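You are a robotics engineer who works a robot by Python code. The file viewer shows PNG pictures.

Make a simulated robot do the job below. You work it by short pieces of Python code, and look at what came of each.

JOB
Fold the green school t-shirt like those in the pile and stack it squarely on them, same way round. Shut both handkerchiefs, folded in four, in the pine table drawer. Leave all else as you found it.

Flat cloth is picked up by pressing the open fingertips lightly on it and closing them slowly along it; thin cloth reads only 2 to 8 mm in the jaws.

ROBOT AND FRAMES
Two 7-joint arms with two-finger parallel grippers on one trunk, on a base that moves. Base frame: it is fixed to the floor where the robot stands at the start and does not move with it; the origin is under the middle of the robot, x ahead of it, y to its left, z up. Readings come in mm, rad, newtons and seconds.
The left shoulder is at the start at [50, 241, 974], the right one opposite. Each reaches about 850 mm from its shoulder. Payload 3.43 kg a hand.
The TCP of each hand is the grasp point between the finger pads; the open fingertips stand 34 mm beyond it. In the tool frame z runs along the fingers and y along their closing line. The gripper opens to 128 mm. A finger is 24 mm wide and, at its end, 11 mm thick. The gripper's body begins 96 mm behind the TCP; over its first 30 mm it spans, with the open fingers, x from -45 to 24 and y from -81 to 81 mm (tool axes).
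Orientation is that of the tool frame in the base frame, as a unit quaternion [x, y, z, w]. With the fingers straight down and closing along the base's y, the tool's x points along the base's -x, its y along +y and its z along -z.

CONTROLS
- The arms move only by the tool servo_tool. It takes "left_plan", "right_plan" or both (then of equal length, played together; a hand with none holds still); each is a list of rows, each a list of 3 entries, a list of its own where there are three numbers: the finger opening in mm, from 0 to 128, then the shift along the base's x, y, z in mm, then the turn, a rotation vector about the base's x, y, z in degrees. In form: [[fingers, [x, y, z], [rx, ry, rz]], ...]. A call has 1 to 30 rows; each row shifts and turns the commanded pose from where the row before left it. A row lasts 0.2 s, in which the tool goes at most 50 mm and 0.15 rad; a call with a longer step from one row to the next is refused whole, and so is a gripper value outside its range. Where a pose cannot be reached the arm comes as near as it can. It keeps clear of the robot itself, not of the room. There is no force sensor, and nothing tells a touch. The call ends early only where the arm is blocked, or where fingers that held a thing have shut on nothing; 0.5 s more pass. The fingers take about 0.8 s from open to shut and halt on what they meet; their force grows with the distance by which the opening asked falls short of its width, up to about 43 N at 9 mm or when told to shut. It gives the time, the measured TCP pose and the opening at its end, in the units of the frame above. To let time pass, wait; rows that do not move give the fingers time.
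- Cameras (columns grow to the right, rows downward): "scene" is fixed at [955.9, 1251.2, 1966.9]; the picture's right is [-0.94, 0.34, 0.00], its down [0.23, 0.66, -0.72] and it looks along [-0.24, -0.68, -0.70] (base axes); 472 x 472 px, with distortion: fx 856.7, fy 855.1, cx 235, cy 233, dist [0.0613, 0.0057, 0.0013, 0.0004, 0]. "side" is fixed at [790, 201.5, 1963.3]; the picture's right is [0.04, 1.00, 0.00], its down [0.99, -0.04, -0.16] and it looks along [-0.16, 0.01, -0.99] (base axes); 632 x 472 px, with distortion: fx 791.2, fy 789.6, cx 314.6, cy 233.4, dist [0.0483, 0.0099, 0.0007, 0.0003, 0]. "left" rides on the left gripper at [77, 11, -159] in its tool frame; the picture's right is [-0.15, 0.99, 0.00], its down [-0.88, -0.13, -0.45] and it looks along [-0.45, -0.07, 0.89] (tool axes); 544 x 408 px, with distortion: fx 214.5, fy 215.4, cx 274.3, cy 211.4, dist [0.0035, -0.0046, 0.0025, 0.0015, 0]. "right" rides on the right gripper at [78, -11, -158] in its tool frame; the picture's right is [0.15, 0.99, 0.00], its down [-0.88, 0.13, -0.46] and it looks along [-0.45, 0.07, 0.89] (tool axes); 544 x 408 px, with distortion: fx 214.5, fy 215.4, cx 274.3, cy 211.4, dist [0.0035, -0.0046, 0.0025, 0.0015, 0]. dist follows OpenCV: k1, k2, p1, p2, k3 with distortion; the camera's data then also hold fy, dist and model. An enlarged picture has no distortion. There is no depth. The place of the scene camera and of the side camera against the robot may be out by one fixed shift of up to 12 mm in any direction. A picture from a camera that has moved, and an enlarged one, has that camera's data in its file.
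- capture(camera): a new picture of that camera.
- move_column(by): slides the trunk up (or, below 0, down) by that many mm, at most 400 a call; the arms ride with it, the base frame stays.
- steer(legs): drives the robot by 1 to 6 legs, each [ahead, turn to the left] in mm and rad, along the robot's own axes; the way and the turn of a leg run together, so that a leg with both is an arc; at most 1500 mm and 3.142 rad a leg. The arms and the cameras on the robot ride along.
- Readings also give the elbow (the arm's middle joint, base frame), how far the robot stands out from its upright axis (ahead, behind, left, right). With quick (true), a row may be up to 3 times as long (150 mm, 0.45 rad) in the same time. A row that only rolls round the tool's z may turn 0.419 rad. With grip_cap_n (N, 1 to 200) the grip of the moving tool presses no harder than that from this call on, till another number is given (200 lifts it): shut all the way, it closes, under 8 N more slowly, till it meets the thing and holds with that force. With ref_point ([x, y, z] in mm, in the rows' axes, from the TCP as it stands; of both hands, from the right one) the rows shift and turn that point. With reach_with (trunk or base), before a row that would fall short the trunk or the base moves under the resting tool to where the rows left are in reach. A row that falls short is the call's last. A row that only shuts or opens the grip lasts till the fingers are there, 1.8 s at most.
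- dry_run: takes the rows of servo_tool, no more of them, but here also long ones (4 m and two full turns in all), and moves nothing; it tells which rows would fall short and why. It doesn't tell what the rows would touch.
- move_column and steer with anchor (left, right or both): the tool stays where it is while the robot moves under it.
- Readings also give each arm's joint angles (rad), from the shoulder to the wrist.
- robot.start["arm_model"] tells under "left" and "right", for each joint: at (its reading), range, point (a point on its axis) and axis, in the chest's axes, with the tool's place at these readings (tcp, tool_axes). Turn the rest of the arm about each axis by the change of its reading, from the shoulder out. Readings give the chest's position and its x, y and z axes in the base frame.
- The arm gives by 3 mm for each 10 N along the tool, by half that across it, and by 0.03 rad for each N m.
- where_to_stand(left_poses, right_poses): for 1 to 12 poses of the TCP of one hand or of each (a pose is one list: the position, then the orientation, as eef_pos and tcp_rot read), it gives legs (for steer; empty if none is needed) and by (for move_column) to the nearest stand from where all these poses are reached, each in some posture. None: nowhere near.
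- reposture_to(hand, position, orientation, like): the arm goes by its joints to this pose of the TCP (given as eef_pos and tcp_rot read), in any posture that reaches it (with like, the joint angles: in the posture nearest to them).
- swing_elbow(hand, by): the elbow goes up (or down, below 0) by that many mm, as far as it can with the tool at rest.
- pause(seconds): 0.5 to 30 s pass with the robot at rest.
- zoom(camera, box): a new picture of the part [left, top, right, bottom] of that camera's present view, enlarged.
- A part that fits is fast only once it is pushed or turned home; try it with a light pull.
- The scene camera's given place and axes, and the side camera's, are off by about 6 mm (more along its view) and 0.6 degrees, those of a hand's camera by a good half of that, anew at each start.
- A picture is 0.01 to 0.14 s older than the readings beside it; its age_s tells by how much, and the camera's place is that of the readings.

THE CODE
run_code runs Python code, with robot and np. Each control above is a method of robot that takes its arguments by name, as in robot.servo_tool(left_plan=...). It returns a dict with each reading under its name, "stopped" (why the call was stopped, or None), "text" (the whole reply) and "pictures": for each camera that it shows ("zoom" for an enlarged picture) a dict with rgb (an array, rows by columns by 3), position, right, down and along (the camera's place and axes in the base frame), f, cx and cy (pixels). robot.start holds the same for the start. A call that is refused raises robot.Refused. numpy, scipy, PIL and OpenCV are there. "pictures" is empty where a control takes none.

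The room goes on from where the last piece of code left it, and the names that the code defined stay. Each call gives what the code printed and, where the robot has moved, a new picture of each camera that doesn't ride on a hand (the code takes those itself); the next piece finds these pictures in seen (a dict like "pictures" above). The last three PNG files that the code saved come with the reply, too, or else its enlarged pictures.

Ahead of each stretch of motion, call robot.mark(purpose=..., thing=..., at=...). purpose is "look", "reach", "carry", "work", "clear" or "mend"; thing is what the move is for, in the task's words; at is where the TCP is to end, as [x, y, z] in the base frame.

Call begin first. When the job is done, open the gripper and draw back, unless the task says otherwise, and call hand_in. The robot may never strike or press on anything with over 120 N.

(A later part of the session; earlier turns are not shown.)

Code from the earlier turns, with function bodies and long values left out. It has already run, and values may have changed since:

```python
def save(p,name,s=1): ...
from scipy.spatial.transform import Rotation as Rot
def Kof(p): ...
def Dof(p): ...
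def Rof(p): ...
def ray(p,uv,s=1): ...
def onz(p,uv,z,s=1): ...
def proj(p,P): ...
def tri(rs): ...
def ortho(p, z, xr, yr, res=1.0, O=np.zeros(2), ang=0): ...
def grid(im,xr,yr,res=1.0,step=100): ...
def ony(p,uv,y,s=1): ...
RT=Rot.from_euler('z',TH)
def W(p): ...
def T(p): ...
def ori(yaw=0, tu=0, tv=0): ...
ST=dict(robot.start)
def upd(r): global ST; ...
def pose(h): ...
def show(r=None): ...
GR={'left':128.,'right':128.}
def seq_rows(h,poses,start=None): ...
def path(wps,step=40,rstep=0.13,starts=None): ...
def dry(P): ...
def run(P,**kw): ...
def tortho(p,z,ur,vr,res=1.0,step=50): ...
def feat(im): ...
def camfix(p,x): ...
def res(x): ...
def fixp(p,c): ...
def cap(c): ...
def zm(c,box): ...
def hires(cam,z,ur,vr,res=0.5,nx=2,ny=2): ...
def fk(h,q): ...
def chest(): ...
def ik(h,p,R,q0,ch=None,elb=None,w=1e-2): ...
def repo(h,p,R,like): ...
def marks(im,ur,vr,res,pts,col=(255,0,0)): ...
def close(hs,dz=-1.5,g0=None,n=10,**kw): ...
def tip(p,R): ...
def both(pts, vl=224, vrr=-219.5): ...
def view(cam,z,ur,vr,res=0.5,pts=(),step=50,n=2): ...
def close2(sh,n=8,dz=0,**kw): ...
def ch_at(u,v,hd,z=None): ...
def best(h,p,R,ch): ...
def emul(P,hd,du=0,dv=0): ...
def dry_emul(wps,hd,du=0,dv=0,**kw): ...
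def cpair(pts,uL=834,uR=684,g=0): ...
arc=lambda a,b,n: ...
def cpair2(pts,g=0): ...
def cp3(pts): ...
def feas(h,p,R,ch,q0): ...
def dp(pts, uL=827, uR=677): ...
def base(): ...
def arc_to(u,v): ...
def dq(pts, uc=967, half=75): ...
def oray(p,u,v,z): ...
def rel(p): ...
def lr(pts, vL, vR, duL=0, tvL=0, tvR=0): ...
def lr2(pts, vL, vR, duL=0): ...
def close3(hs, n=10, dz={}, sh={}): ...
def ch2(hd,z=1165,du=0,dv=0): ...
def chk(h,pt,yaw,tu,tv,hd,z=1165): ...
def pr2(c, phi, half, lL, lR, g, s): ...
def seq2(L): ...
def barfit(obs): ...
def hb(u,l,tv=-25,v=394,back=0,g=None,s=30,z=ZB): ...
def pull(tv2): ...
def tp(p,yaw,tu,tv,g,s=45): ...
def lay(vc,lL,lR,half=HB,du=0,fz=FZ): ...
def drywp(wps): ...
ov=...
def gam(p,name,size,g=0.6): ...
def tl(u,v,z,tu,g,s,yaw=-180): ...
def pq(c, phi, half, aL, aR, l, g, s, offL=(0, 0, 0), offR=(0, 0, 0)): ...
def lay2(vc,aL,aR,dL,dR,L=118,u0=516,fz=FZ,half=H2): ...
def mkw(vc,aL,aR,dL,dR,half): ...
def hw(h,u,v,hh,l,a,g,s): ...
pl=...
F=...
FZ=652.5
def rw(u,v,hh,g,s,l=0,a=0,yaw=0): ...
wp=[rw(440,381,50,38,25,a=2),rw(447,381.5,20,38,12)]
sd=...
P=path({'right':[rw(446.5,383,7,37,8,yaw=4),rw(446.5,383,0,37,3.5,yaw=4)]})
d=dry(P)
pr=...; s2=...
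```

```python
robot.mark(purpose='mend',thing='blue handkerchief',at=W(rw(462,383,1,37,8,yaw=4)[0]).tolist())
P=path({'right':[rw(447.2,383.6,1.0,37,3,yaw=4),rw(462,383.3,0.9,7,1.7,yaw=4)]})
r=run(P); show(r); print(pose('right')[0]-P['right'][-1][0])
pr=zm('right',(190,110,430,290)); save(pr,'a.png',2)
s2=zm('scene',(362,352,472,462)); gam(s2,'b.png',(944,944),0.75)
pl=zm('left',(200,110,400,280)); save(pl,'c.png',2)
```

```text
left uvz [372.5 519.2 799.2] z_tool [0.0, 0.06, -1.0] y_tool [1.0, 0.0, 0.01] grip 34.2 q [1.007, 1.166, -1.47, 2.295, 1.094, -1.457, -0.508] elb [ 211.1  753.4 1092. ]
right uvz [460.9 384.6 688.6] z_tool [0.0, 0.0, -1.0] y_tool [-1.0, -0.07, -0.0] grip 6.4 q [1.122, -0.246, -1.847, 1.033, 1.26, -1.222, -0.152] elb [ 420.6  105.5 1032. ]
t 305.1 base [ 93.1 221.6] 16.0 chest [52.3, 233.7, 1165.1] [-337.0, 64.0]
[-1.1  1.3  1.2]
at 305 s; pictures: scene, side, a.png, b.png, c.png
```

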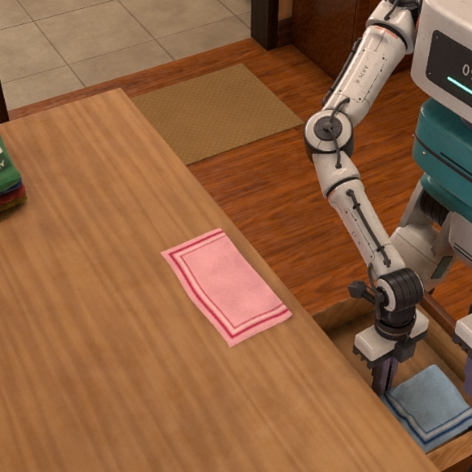

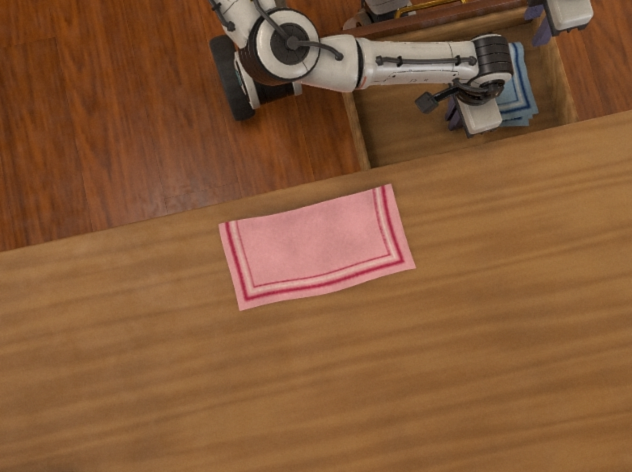

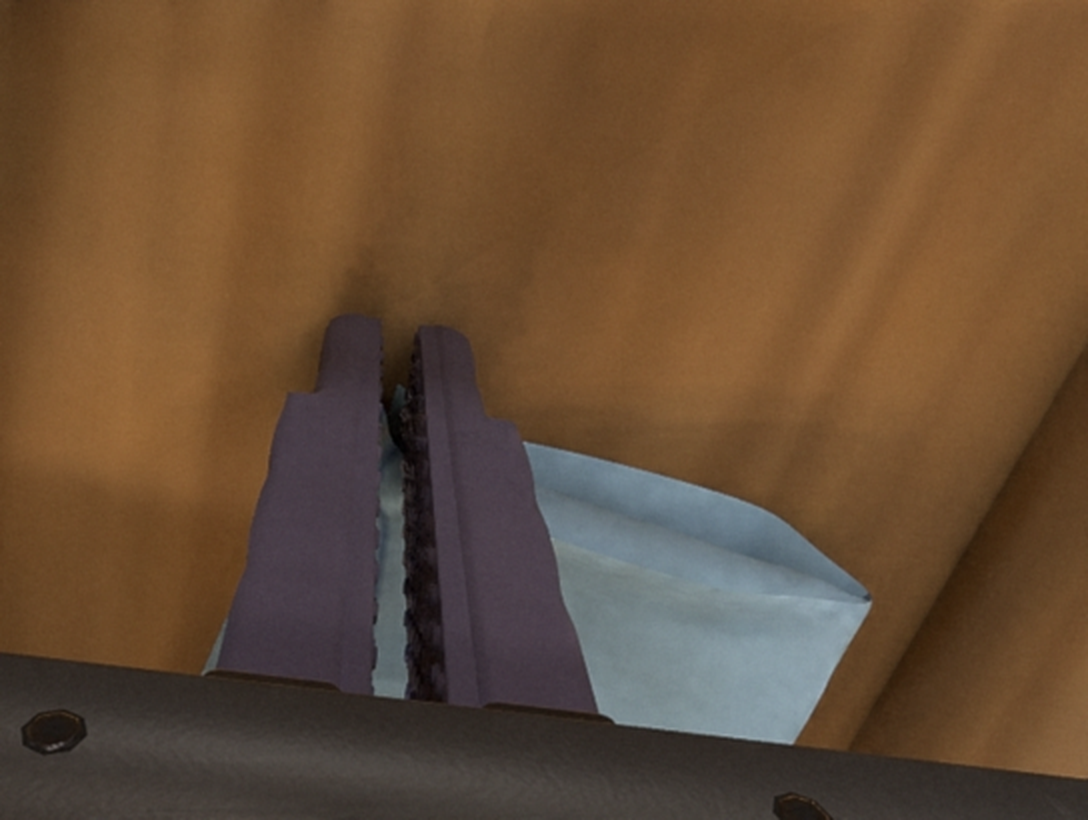

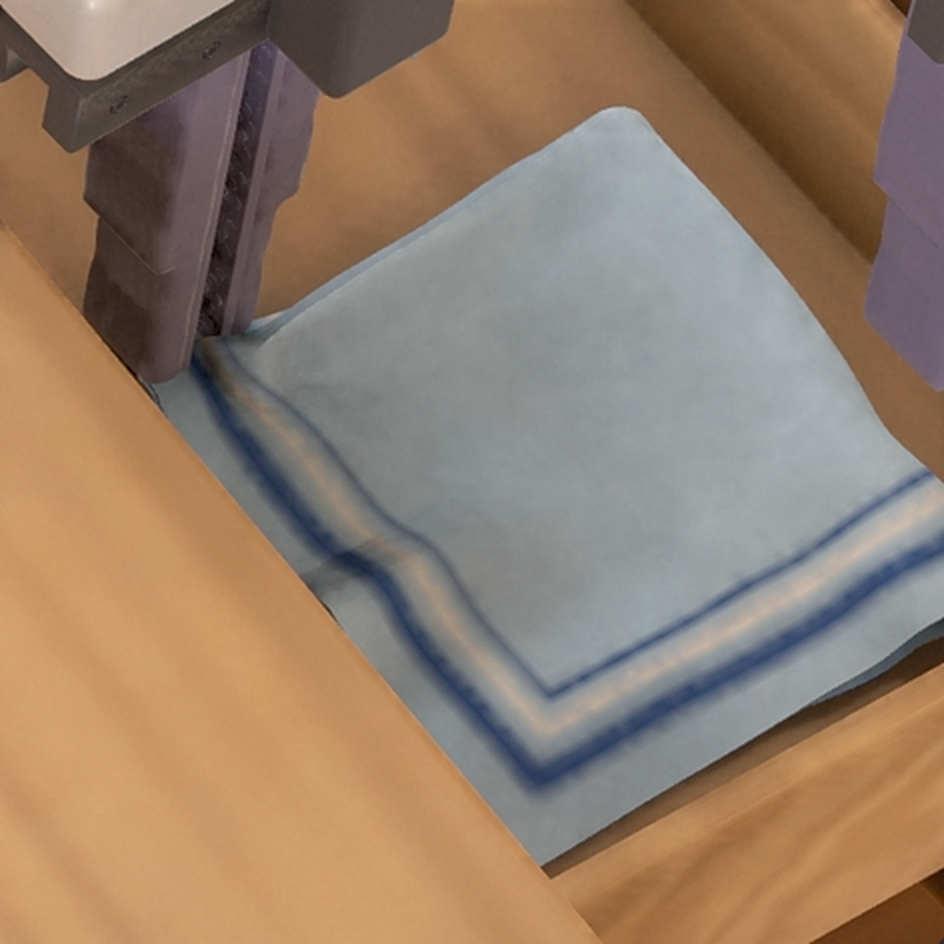

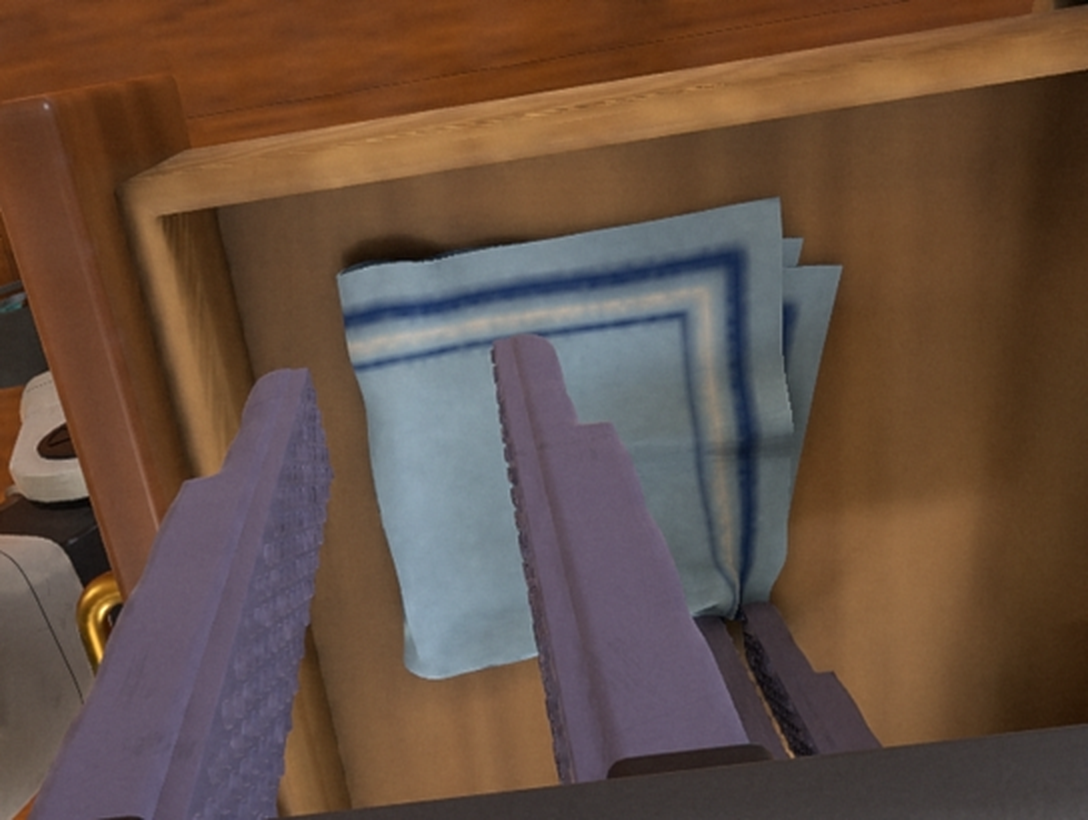

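```python
CP=(640,108); HP=52.5
pre=pr2((*CP,800),180,HP,(22,0),(6,0),72,35)
pL,RL=pose('left')
toPink={'right':[rw(461,384,7,7,3,yaw=4),rw(461,382,30,22,10,yaw=4),tp((480,330,815),105,5,8,40,40),tp((600,190,850),145,6,4,60),tp((680,112,835),176,6,0,72),pre['right']],
        'left':[(pL,RL,34),(pL+[3,0,8],RL,34),tp((420,490,830),-80,3,-5,45),tp((500,350,850),-50,12,-14,60),tp((570,160,838),-10,20,-6,72),pre['left']]}
P=path(toPink); d=dry(P)
if 'every row' in d['text']:
    robot.mark(purpose='reach',thing='pink handkerchief',at=W(pre['right'][0]).tolist())
    r=run(P); show(r)
    pl=cap('left'); pr=cap('right')
    pts=[(566,-31,776),(566,240,776),(703,-27,774),(700,246,774),(573,108,776),(707,108,774),(692,72,774),(692,144,774),(577,72,774),(577,144,774)]
    ov(pl,pts,'a.png'); ov(pr,pts,'b.png')
    sd=zm('side',(425,30,565,145)); gam(sd,'c.png',(948,int(948*sd['rgb'].shape[0]/sd['rgb'].shape[1])),0.8)
```

```text
23 rows: every row is in reach
left uvz [576.1 108.5 835.2] z_tool [0.38, 0.0, -0.93] y_tool [0.0, 1.0, 0.0] grip 72.2 q [1.131, -0.26, -1.433, 1.208, 0.71, -1.546, 1.309] elb [ 395.8  393.6 1042. ]
right uvz [689.9 106.5 832. ] z_tool [0.11, -0.0, -0.99] y_tool [-0.0, -1.0, 0.0] grip 72.4 q [1.485, 0.464, -1.756, 1.239, 1.48, -1.265, -2.232] elb [ 462.4 -106.4 1137. ]
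t 310.8 base [ 93.1 221.6] 16.0 chest [52.8, 233.9, 1164.8] [-337.0, 64.0]
at 311 s; pictures: scene, side, a.png, b.png, c.png
```

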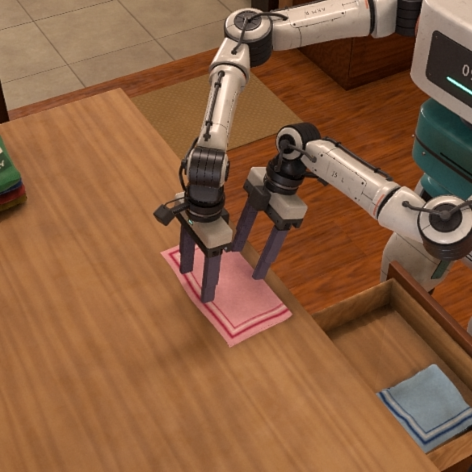

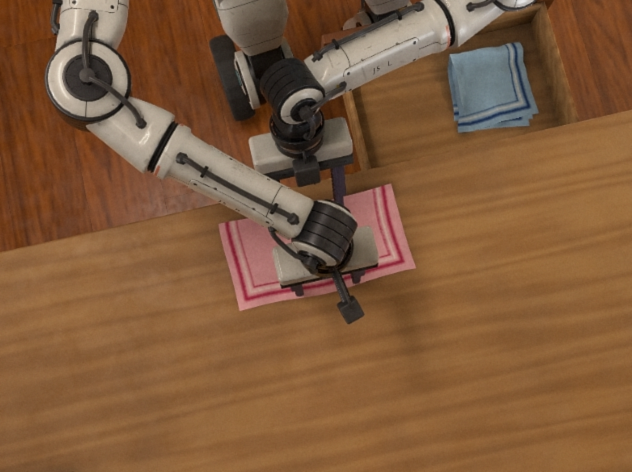

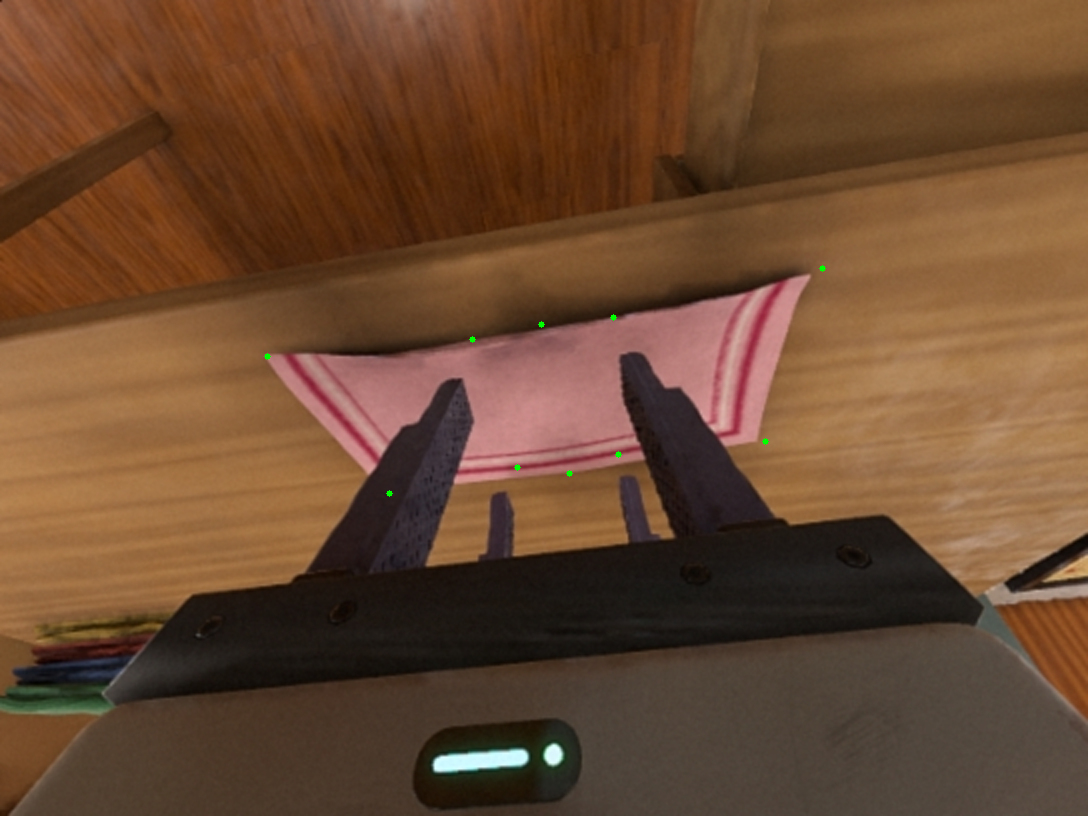

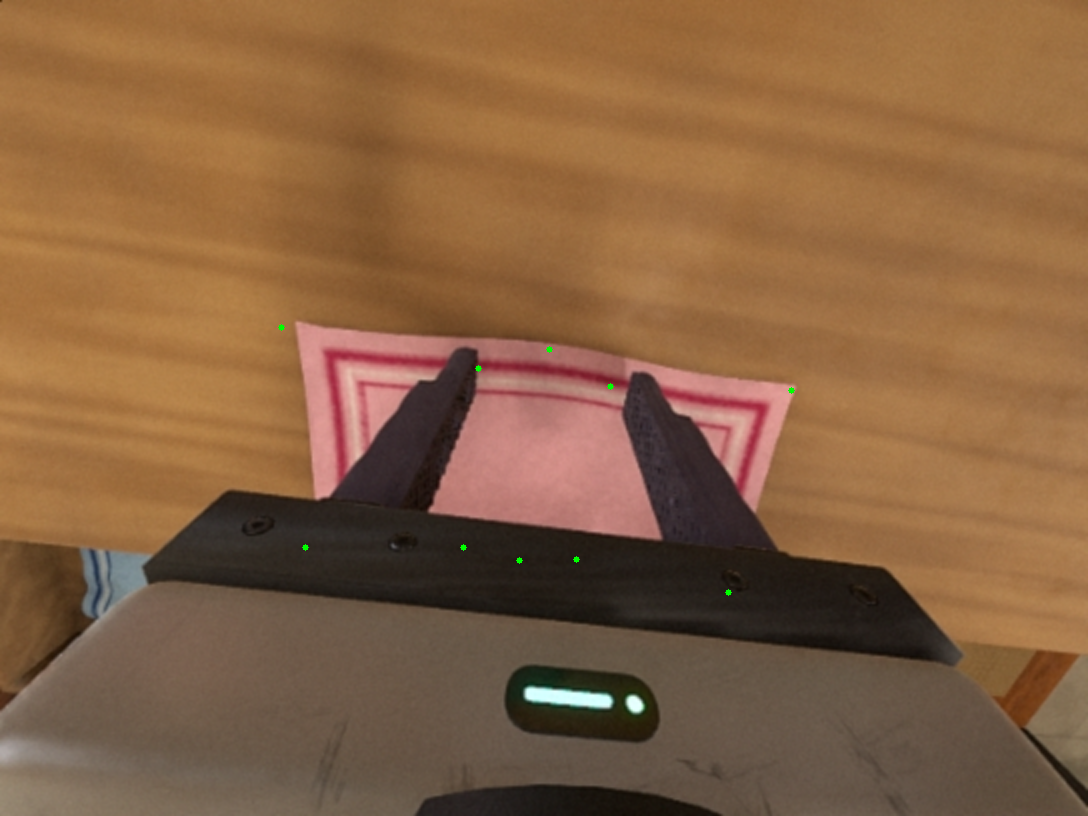

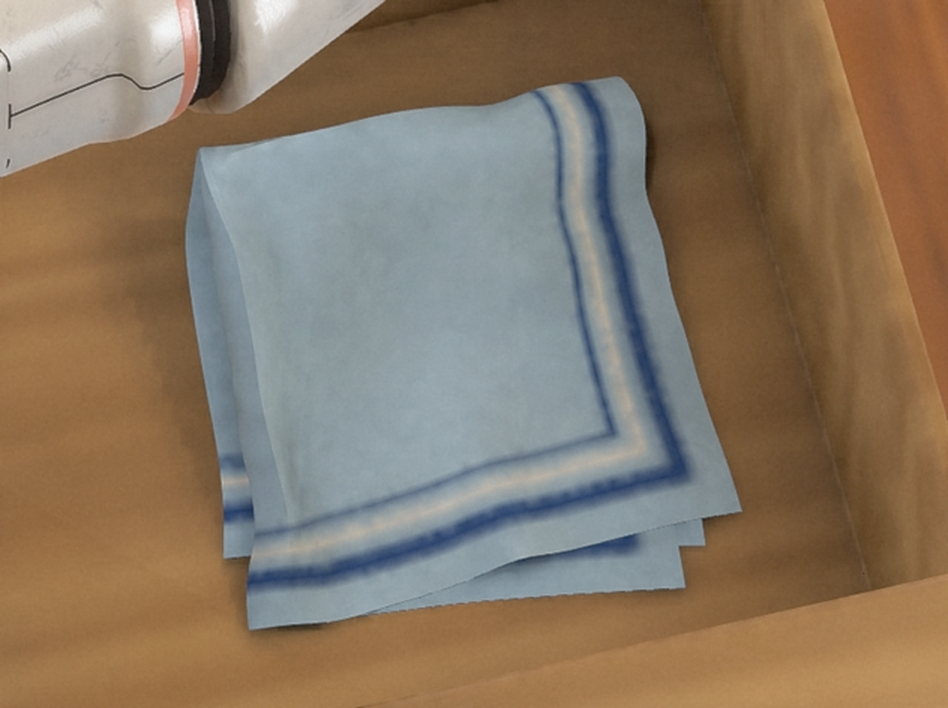

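```python
for nm,p,pxs in (('L',pl,[(268,355),(811,274),(757,441),(472,342),(613,318)]),('R',pr,[(296,321),(795,385),(560,343),(470,337),(630,358)])):
    for px in pxs: print(nm,px,T(onz(p,px,772,2)).round(1),T(onz(p,px,778,2)).round(1))
for nm,p,h,pxs in (('L',pl,'left',[(463,379),(620,355)]),('R',pr,'right',[(477,349),(631,374)])):
    c,R=pose(h); X=W(c)
    pts=[X+R.apply([12,s*36,34]) for s in (-1,1)]
    print(nm,((proj(p,pts)+.5)*2-.5).round(0).tolist(),pxs)
```

```text
L (268, 355) [568.  -33.6 772. ] [563.9 -28.5 778. ]
L (811, 274) [571.1 238.2 772. ] [566.9 234.3 778. ]
L (757, 441) [700.6 241.  772. ] [692.1 237.  778. ]
L (472, 342) [579.9  70.7 772. ] [575.4  72.4 778. ]
L (613, 318) [578.7 144.  772. ] [574.3 143.2 778. ]
R (296, 321) [703.6 239.5 772. ] [704.9 236.3 778. ]
R (795, 385) [706.1 -29.1 772. ] [707.2 -25.2 778. ]
R (560, 343) [711.  102.8 772. ] [712.  103.2 778. ]
R (470, 337) [707.6 150.2 772. ] [708.7 149.3 778. ]
R (630, 358) [708.2  64.4 772. ] [709.3  65.8 778. ]
L [[471.0, 374.0], [624.0, 351.0]] [(463, 379), (620, 355)]
R [[477.0, 353.0], [628.0, 374.0]] [(477, 349), (631, 374)]
at 311 s; pictures: none, as the robot has not moved
```

```python
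CP=(641.5,105.3); HP=50.5; LN=23
g=[pr2((*CP,780),180,HP,(LN,0),(5,0),72,12),pr2((*CP,771.3),180,HP,(LN,0),(5,0),72,3)]
P=path(seq2(g)); d=dry(P)
if 'every row' in d['text']:
    robot.mark(purpose='reach',thing='pink handkerchief',at=W(g[-1]['right'][0]).tolist())
    r=run(P); show(r)
    for h in P: print(h,(pose(h)[0]-P[h][-1][0]).round(1))
    pl=zm('left',(120,110,430,290)); save(pl,'a.png',2); pr=zm('right',(120,120,430,300)); save(pr,'b.png',2)
```

```text
5 rows: every row is in reach
left uvz [578.1 105.3 807.4] z_tool [0.39, -0.0, -0.92] y_tool [0.0, 1.0, -0.0] grip 72.2 q [1.086, -0.269, -1.466, 1.159, 0.665, -1.477, 1.311] elb [ 389.1  390.7 1030. ]
right uvz [689.2 105.6 806.9] z_tool [0.08, 0.0, -1.0] y_tool [-0.0, -1.0, -0.0] grip 72.4 q [1.435, 0.44, -1.754, 1.175, 1.484, -1.243, -2.271] elb [ 463.7  -99.5 1122. ]
t 312.1 base [ 93.1 221.6] 16.0 chest [52.5, 233.9, 1164.8] [-337.0, 64.0]
left [0.4 0.  0.9]
right [0.1 0.3 0.9]
at 312 s; pictures: scene, side, a.png, b.png
```

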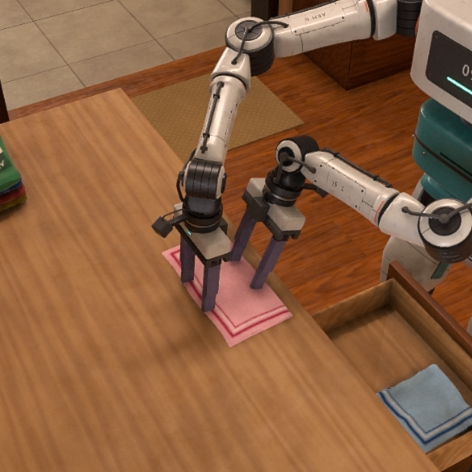

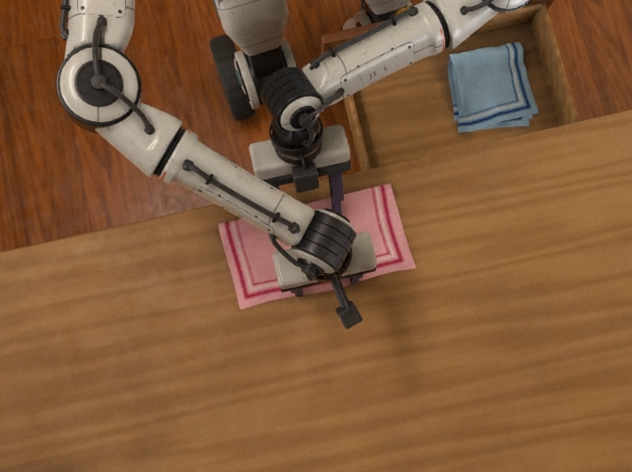

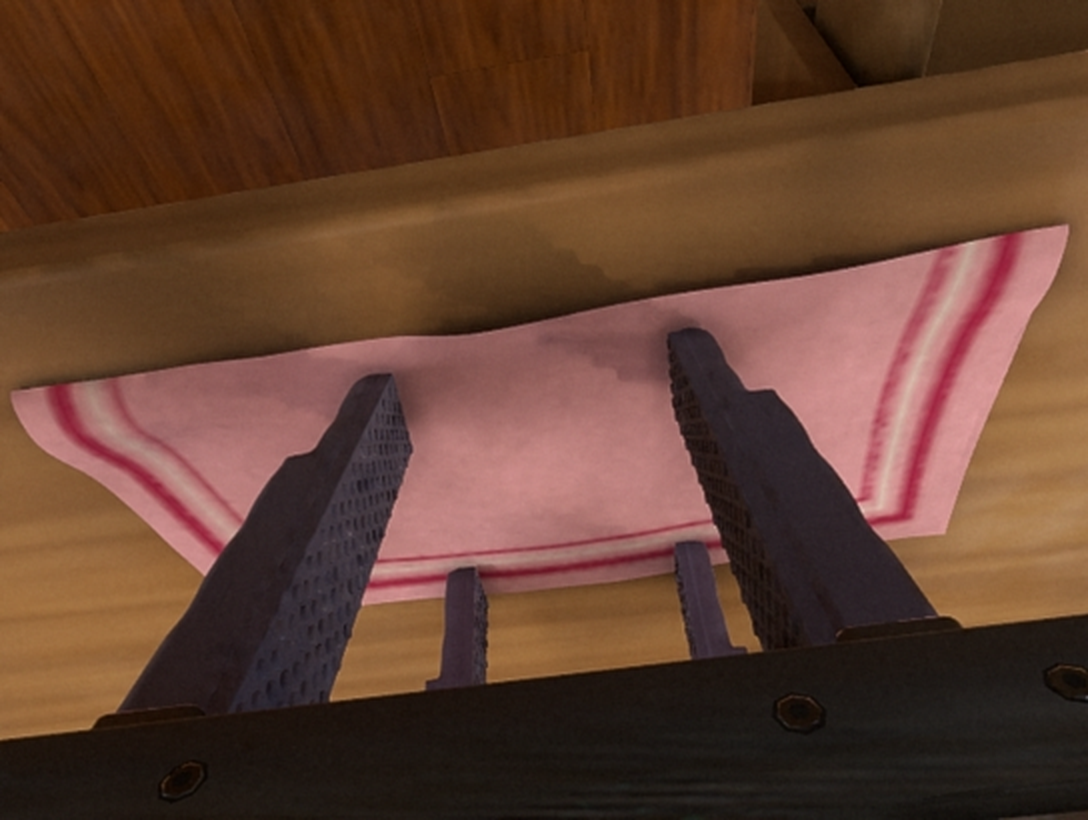

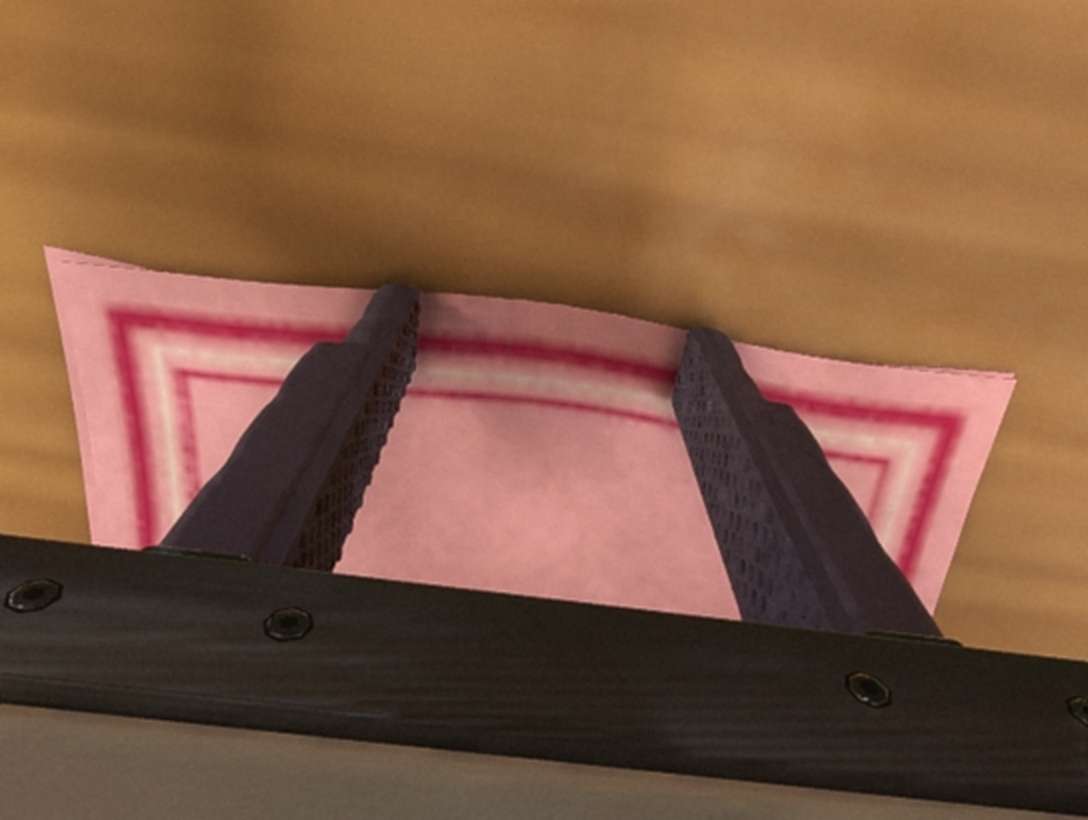

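```python
robot.mark(purpose='work',thing='pink handkerchief',at=W(pose('right')[0]).tolist())
n=9; pl_={}
for h in ('left','right'):
    pl_[h+'_plan']=[[float(72-44*(k+1)/n),[0,0,-0.7 if k==0 else 0],[0,0,0]] for k in range(n)]; GR[h]=28.
r=upd(robot.servo_tool(**pl_)); show(r)
pl=zm('left',(150,120,400,280)); save(pl,'a.png',2); pr=zm('right',(150,130,400,290)); save(pr,'b.png',2)
s2=zm('scene',(170,225,290,345)); gam(s2,'c.png',(944,944),0.9)
```

```text
left uvz [577.6 105.6 807.3] z_tool [0.39, -0.0, -0.92] y_tool [0.0, 1.0, -0.0] grip 27.6 q [1.086, -0.269, -1.466, 1.161, 0.663, -1.48, 1.311] elb [ 389.1  390.7 1029. ]
right uvz [688.4 105.8 806.7] z_tool [0.09, 0.0, -1.0] y_tool [-0.0, -1.0, -0.0] grip 28.0 q [1.45, 0.436, -1.782, 1.18, 1.499, -1.23, -2.264] elb [ 463.9  -98.5 1125. ]
t 334.6 base [ 93.1 221.6] 16.0 chest [52.4, 233.9, 1164.6] [-337.0, 64.0]
at 335 s; pictures: scene, side, a.png, b.png, c.png
```

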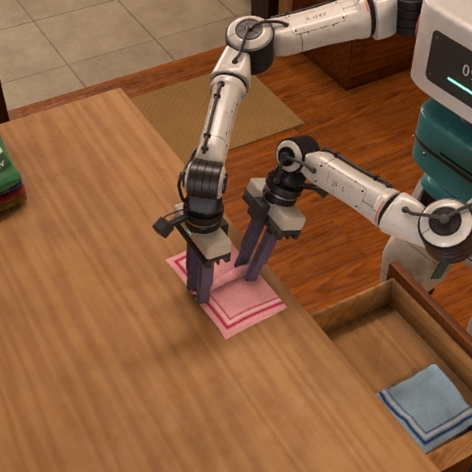

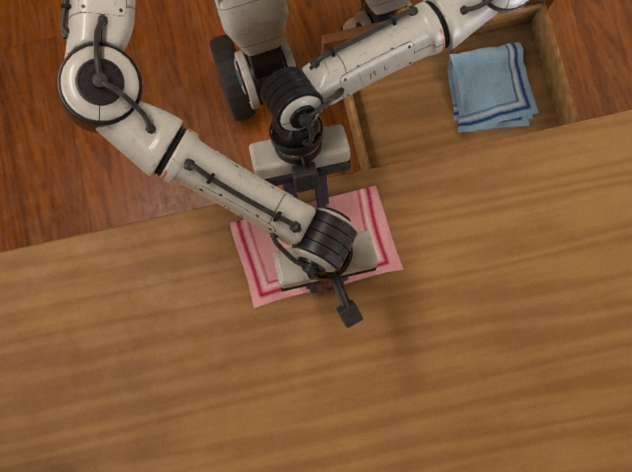

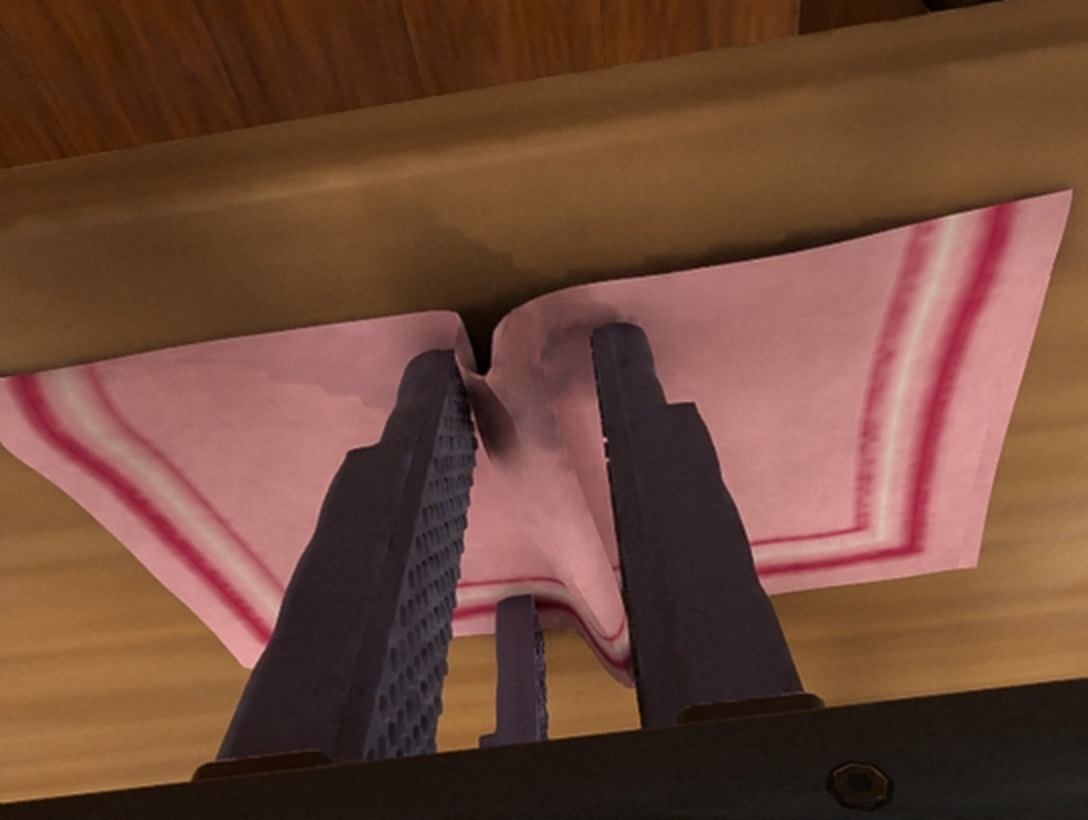

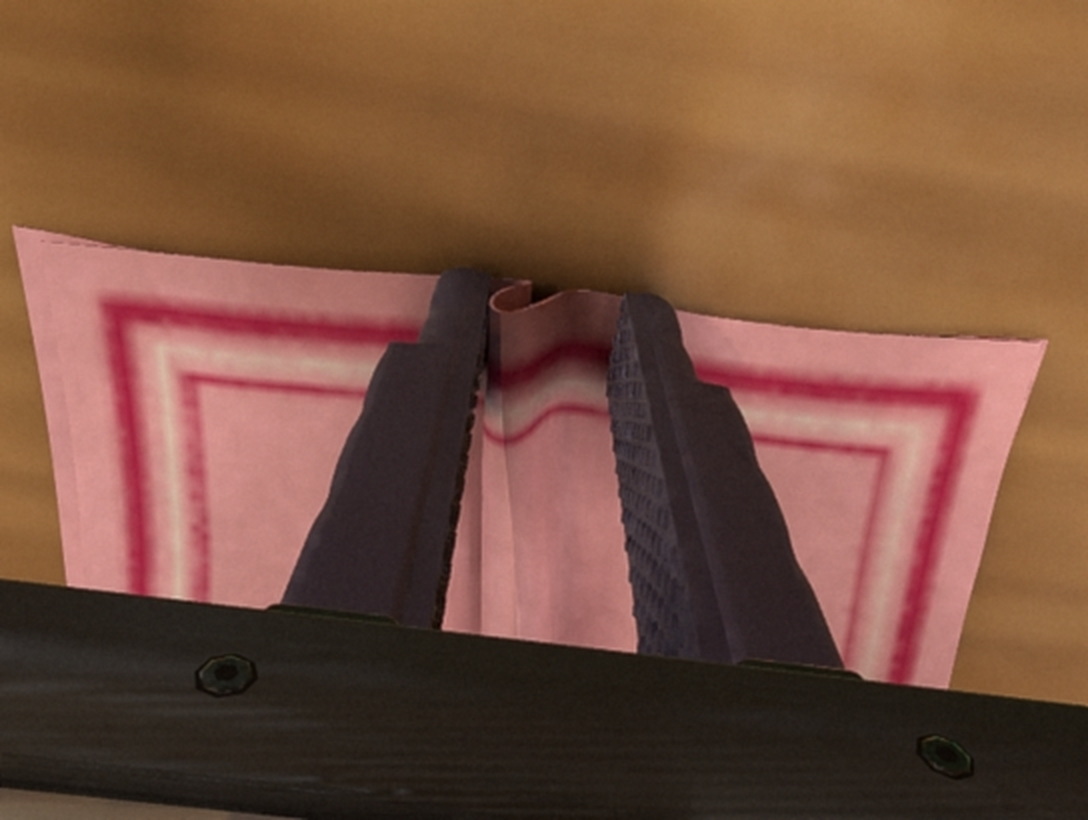

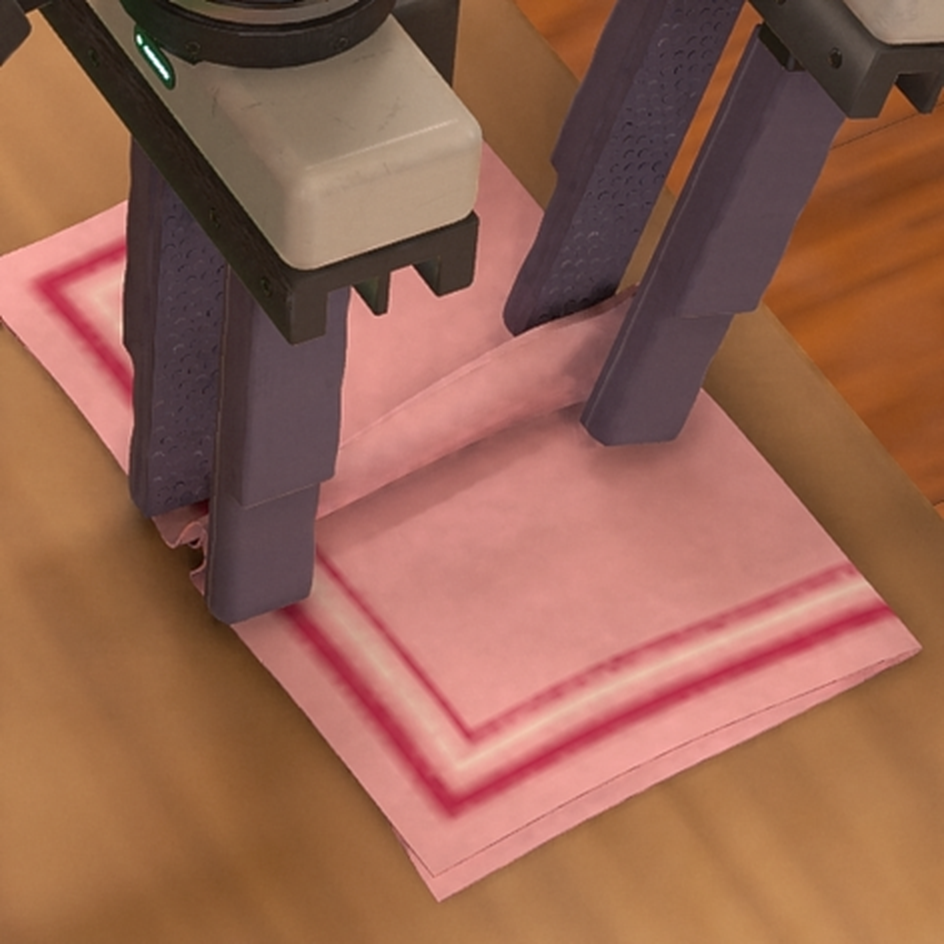

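```python
pl_={}
for h in ('left','right'):
    pl_[h+'_plan']=[[18.,[0,0,-0.5],[0,0,0]],[9.,[0,0,0],[0,0,0]],[0.,[0,0,0],[0,0,0]]]; GR[h]=0.
r=upd(robot.servo_tool(**pl_)); show(r)
pl=zm('left',(150,120,400,280)); save(pl,'a.png',2); pr=zm('right',(150,130,400,290)); save(pr,'b.png',2)
ok=ST['left_grip_width']>1 and ST['right_grip_width']>2.3
aL2,aR2=-22,-5; H3=50.5
up=[pq((641.5,105.3,830),180,H3,-23,-5,0,0,14),pq((636,108,892),180,H3,aL2,aR2,0,0,20)]
P=path(seq2(up)); d=dry(P)
if ok and 'every row' in d['text']:
    robot.mark(purpose='carry',thing='pink handkerchief',at=W((392,300,700)).tolist())
    r=run(P); show(r)
    s2=zm('scene',(150,190,290,330)); gam(s2,'c.png',(944,944),0.9)
    pl=zm('left',(180,100,380,260)); save(pl,'a.png',2); pr=zm('right',(180,100,380,260)); save(pr,'b.png',2)
```

```text
left uvz [577.7 105.7 807.6] z_tool [0.39, -0.01, -0.92] y_tool [0.01, 1.0, -0.01] grip 8.8 q [1.082, -0.264, -1.464, 1.168, 0.661, -1.477, 1.312] elb [ 388.5  392.9 1028. ]
right uvz [688.9 105.4 806.7] z_tool [0.08, 0.0, -1.0] y_tool [-0.0, -1.0, -0.0] grip 2.8 q [1.449, 0.436, -1.78, 1.173, 1.501, -1.232, -2.269] elb [ 463.9  -98.5 1125. ]
t 340.6 base [ 93.1 221.6] 16.0 chest [52.0, 233.9, 1164.5] [-337.0, 64.0]
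9 rows: every row is in reach
left uvz [573.2 107.1 925.1] z_tool [0.37, 0.0, -0.93] y_tool [-0.0, 1.0, 0.0] grip 2.8 q [1.257, -0.281, -1.299, 1.276, 0.792, -1.721, 1.295] elb [ 408.4  390.3 1081. ]
right uvz [683.4 108.  925.8] z_tool [0.09, 0.0, -1.0] y_tool [-0.0, -1.0, -0.0] grip 2.8 q [1.642, 0.49, -1.707, 1.299, 1.592, -1.433, -2.232] elb [ 461.  -114.3 1184. ]
t 342.8 base [ 93.1 221.6] 16.0 chest [52.8, 233.9, 1166.3] [-337.0, 64.0]
at 344 s; pictures: scene, side, c.png, a.png, b.png
```

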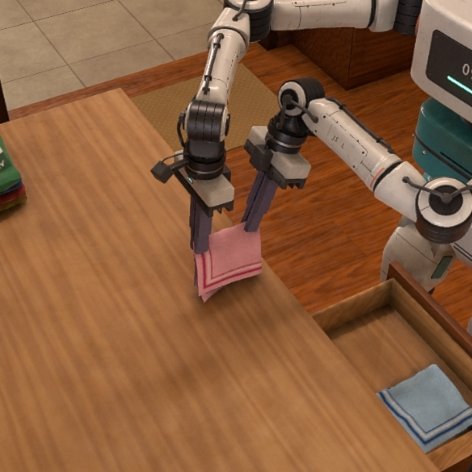

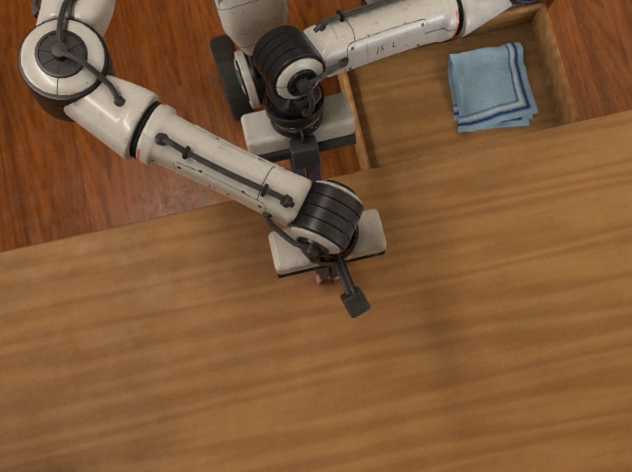

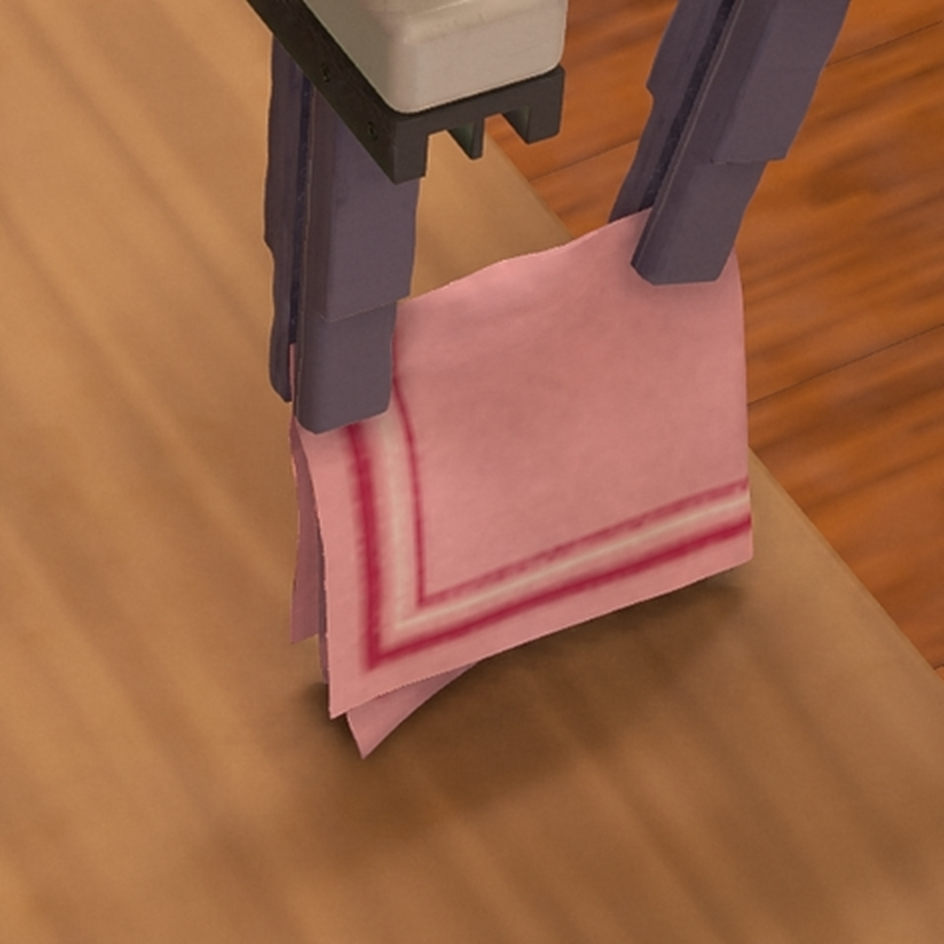

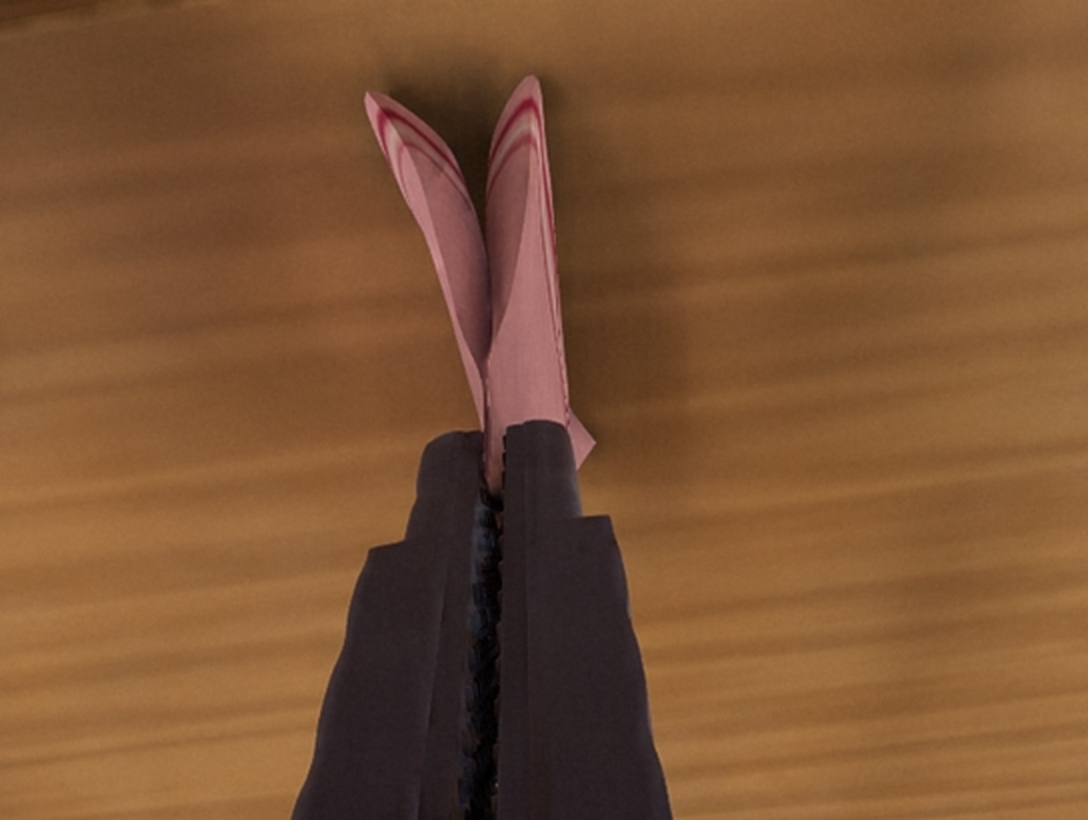

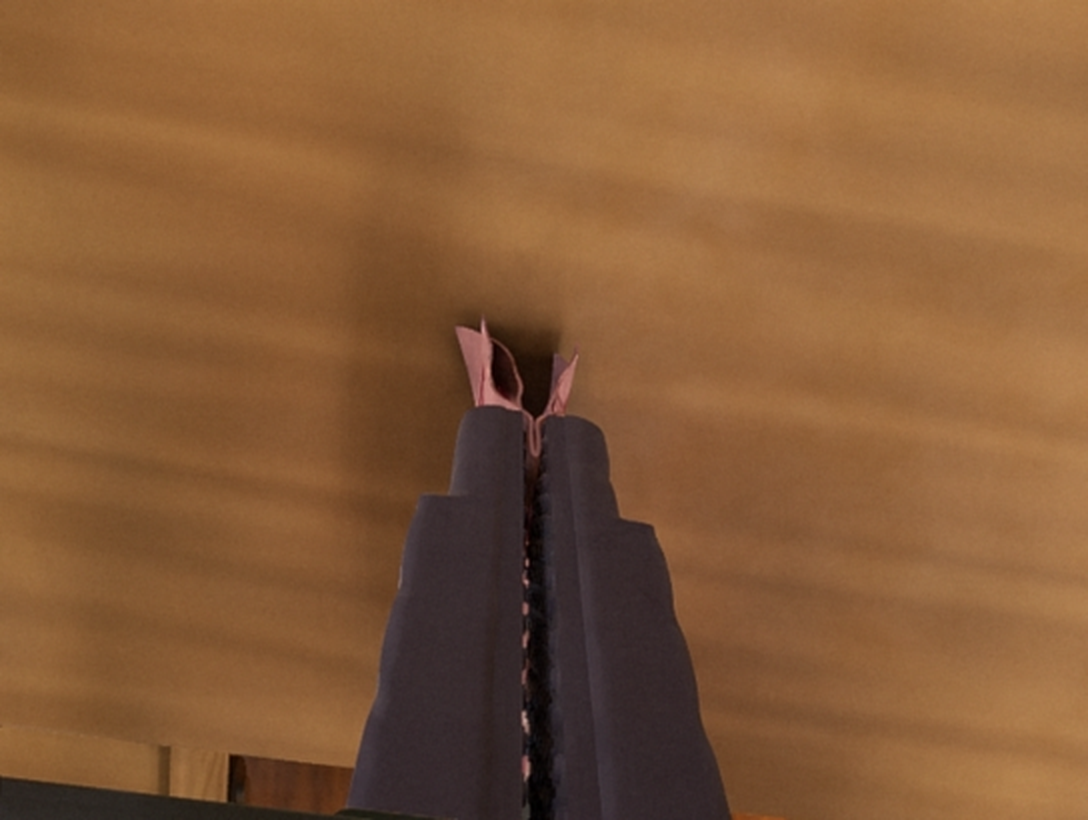

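```python
F={'inner +v':[(s2,(363,758),2),(pr,(456,327),2),(pl,(597,443),2)],'outer +v':[(s2,(331,718),2),(pr,(484,318),2)],'outer -v':[(s2,(290,643),2),(pr,(577,349),2)],'inner -v':[(s2,(326,682),2),(pr,(556,353),2)],'spine +v':[(s2,(753,560),2),(pl,(533,75),2)]}
for k,o in F.items():
    X,e=tri([ray(p,px,s) for p,px,s in o]); print(k,T(X).round(1),np.round(e,1))
for h in('left','right'):
    p,R=pose(h); print(h,(p+34*T(R.apply([0,0,1]))).round(1))
FZ=654
VC=302
go=[pq((600,150,908),158,H3,aL2,aR2,2,0,22),pq((535,235,908),122,H3,aL2,aR2,7,0,24),pq((492,VC-8,892),96,H3,aL2,aR2,12,0,20),pq((496,VC,FZ+155),90,H3,aL2,aR2,16,0,18)]
w=mkw(VC,aL2,aR2,0,0,H3)
la=[w(512,128,24,0,12,0),w(516,116,26,0,8,0),w(494,104,26,0,8,0),w(466,88,26,0,10,0),w(436,61,25,0,11,0),w(408,32,23,0,10,0),w(388,14,22,0,7,0)]
wi=[w(380,13,16,16,4,1),w(368,12,6,26,5,1),w(352,11,-3,26,7,1),w(372,100,0,34,25,1)]
d=drywp(seq2(go+la+wi))
```

```text
inner +v [690.8 125.5 772.4] [1.5 1.6 0.1]
outer +v [696.6 118.1 785.1] [1.6 1.6]
outer -v [693.7  91.4 789. ] [0.3 0.3]
inner -v [687.3  96.2 773.4] [2. 2.]
spine +v [562.4 120.5 780.9] [0.8 0.8]
left [585.7 107.2 893.5]
right [686.4 108.1 891.9]
15 wps: every row is in reach
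at 344 s; pictures: scene, side
```

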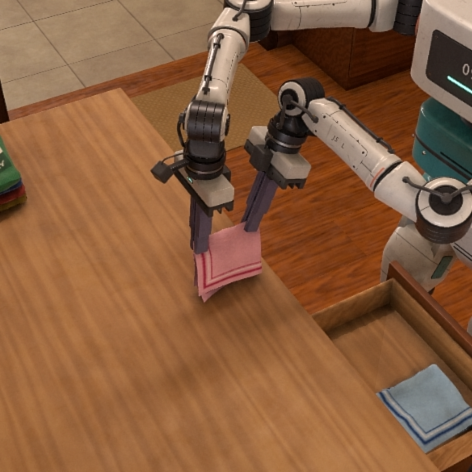

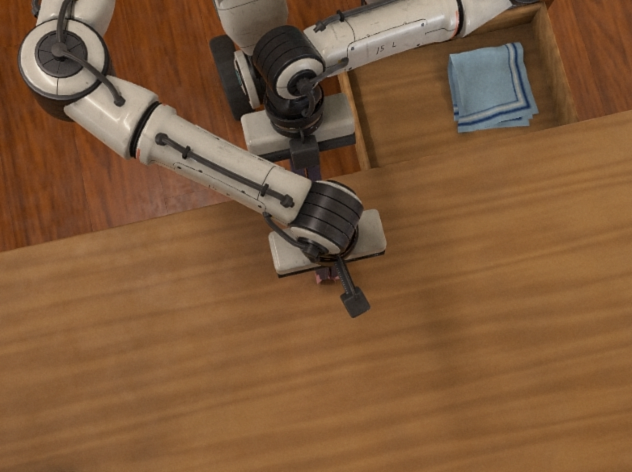

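```python
VC=297
go=[pq((632,112,909),178,H3,aL2,aR2,0,0,18),pq((595,155,910),156,H3,aL2,aR2,2,0,22),pq((532,235,908),121,H3,aL2,aR2,7,0,24),pq((492,VC-8,892),96,H3,aL2,aR2,12,0,20),pq((496,VC,FZ+155),90,H3,aL2,aR2,16,0,18)]
w=mkw(VC,aL2,aR2,0,0,H3)
la=[w(512,130,24,0,12,0),w(516,118,26,0,8,0),w(494,106,26,0,8,0),w(466,90,26,0,10,0),w(436,62,25,0,11,0),w(408,32,23,0,10,0),w(388,14,22,0,7,0)]
wi=[w(380,13,16,16,4,1),w(368,12,6,26,5,1),w(352,11,-3,26,7,1),w(372,100,0,34,25,1)]
d=drywp(seq2(go+la+wi)); P=path(seq2(go+la)); d2=dry(P)
if 'every row' in d['text'] and 'every row' in d2['text']:
    robot.mark(purpose='carry',thing='pink handkerchief',at=W(la[-1]['right'][0]).tolist())
    r=run(P); show(r)
    sd=zm('side',(340,40,500,170)); gam(sd,'a.png',(948,int(948*sd['rgb'].shape[0]/sd['rgb'].shape[1])),0.8)
    pr=zm('right',(130,90,410,300)); save(pr,'b.png',2)
    pl=zm('left',(160,80,460,300)); save(pl,'c.png',2)
```

```text
16 wps: every row is in reach
46 rows: every row is in reach
left uvz [375.7 360.5 700.5] z_tool [0.35, -0.38, -0.86] y_tool [0.93, 0.0, 0.38] grip 2.8 q [0.476, 0.958, -1.456, 2.19, 0.311, -0.834, -0.283] elb [185.9 715.3 993. ]
right uvz [375.9 250.4 699.4] z_tool [0.37, -0.09, -0.92] y_tool [-0.93, -0.0, -0.37] grip 2.8 q [1.223, -0.073, -2.192, 1.861, 0.789, -1.473, 0.771] elb [ 447.7   52.8 1049. ]
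t 354.0 base [ 93.1 221.6] 16.0 chest [52.8, 233.9, 1165.3] [-337.0, 64.0]
at 354 s; pictures: scene, side, a.png, b.png, c.png
```

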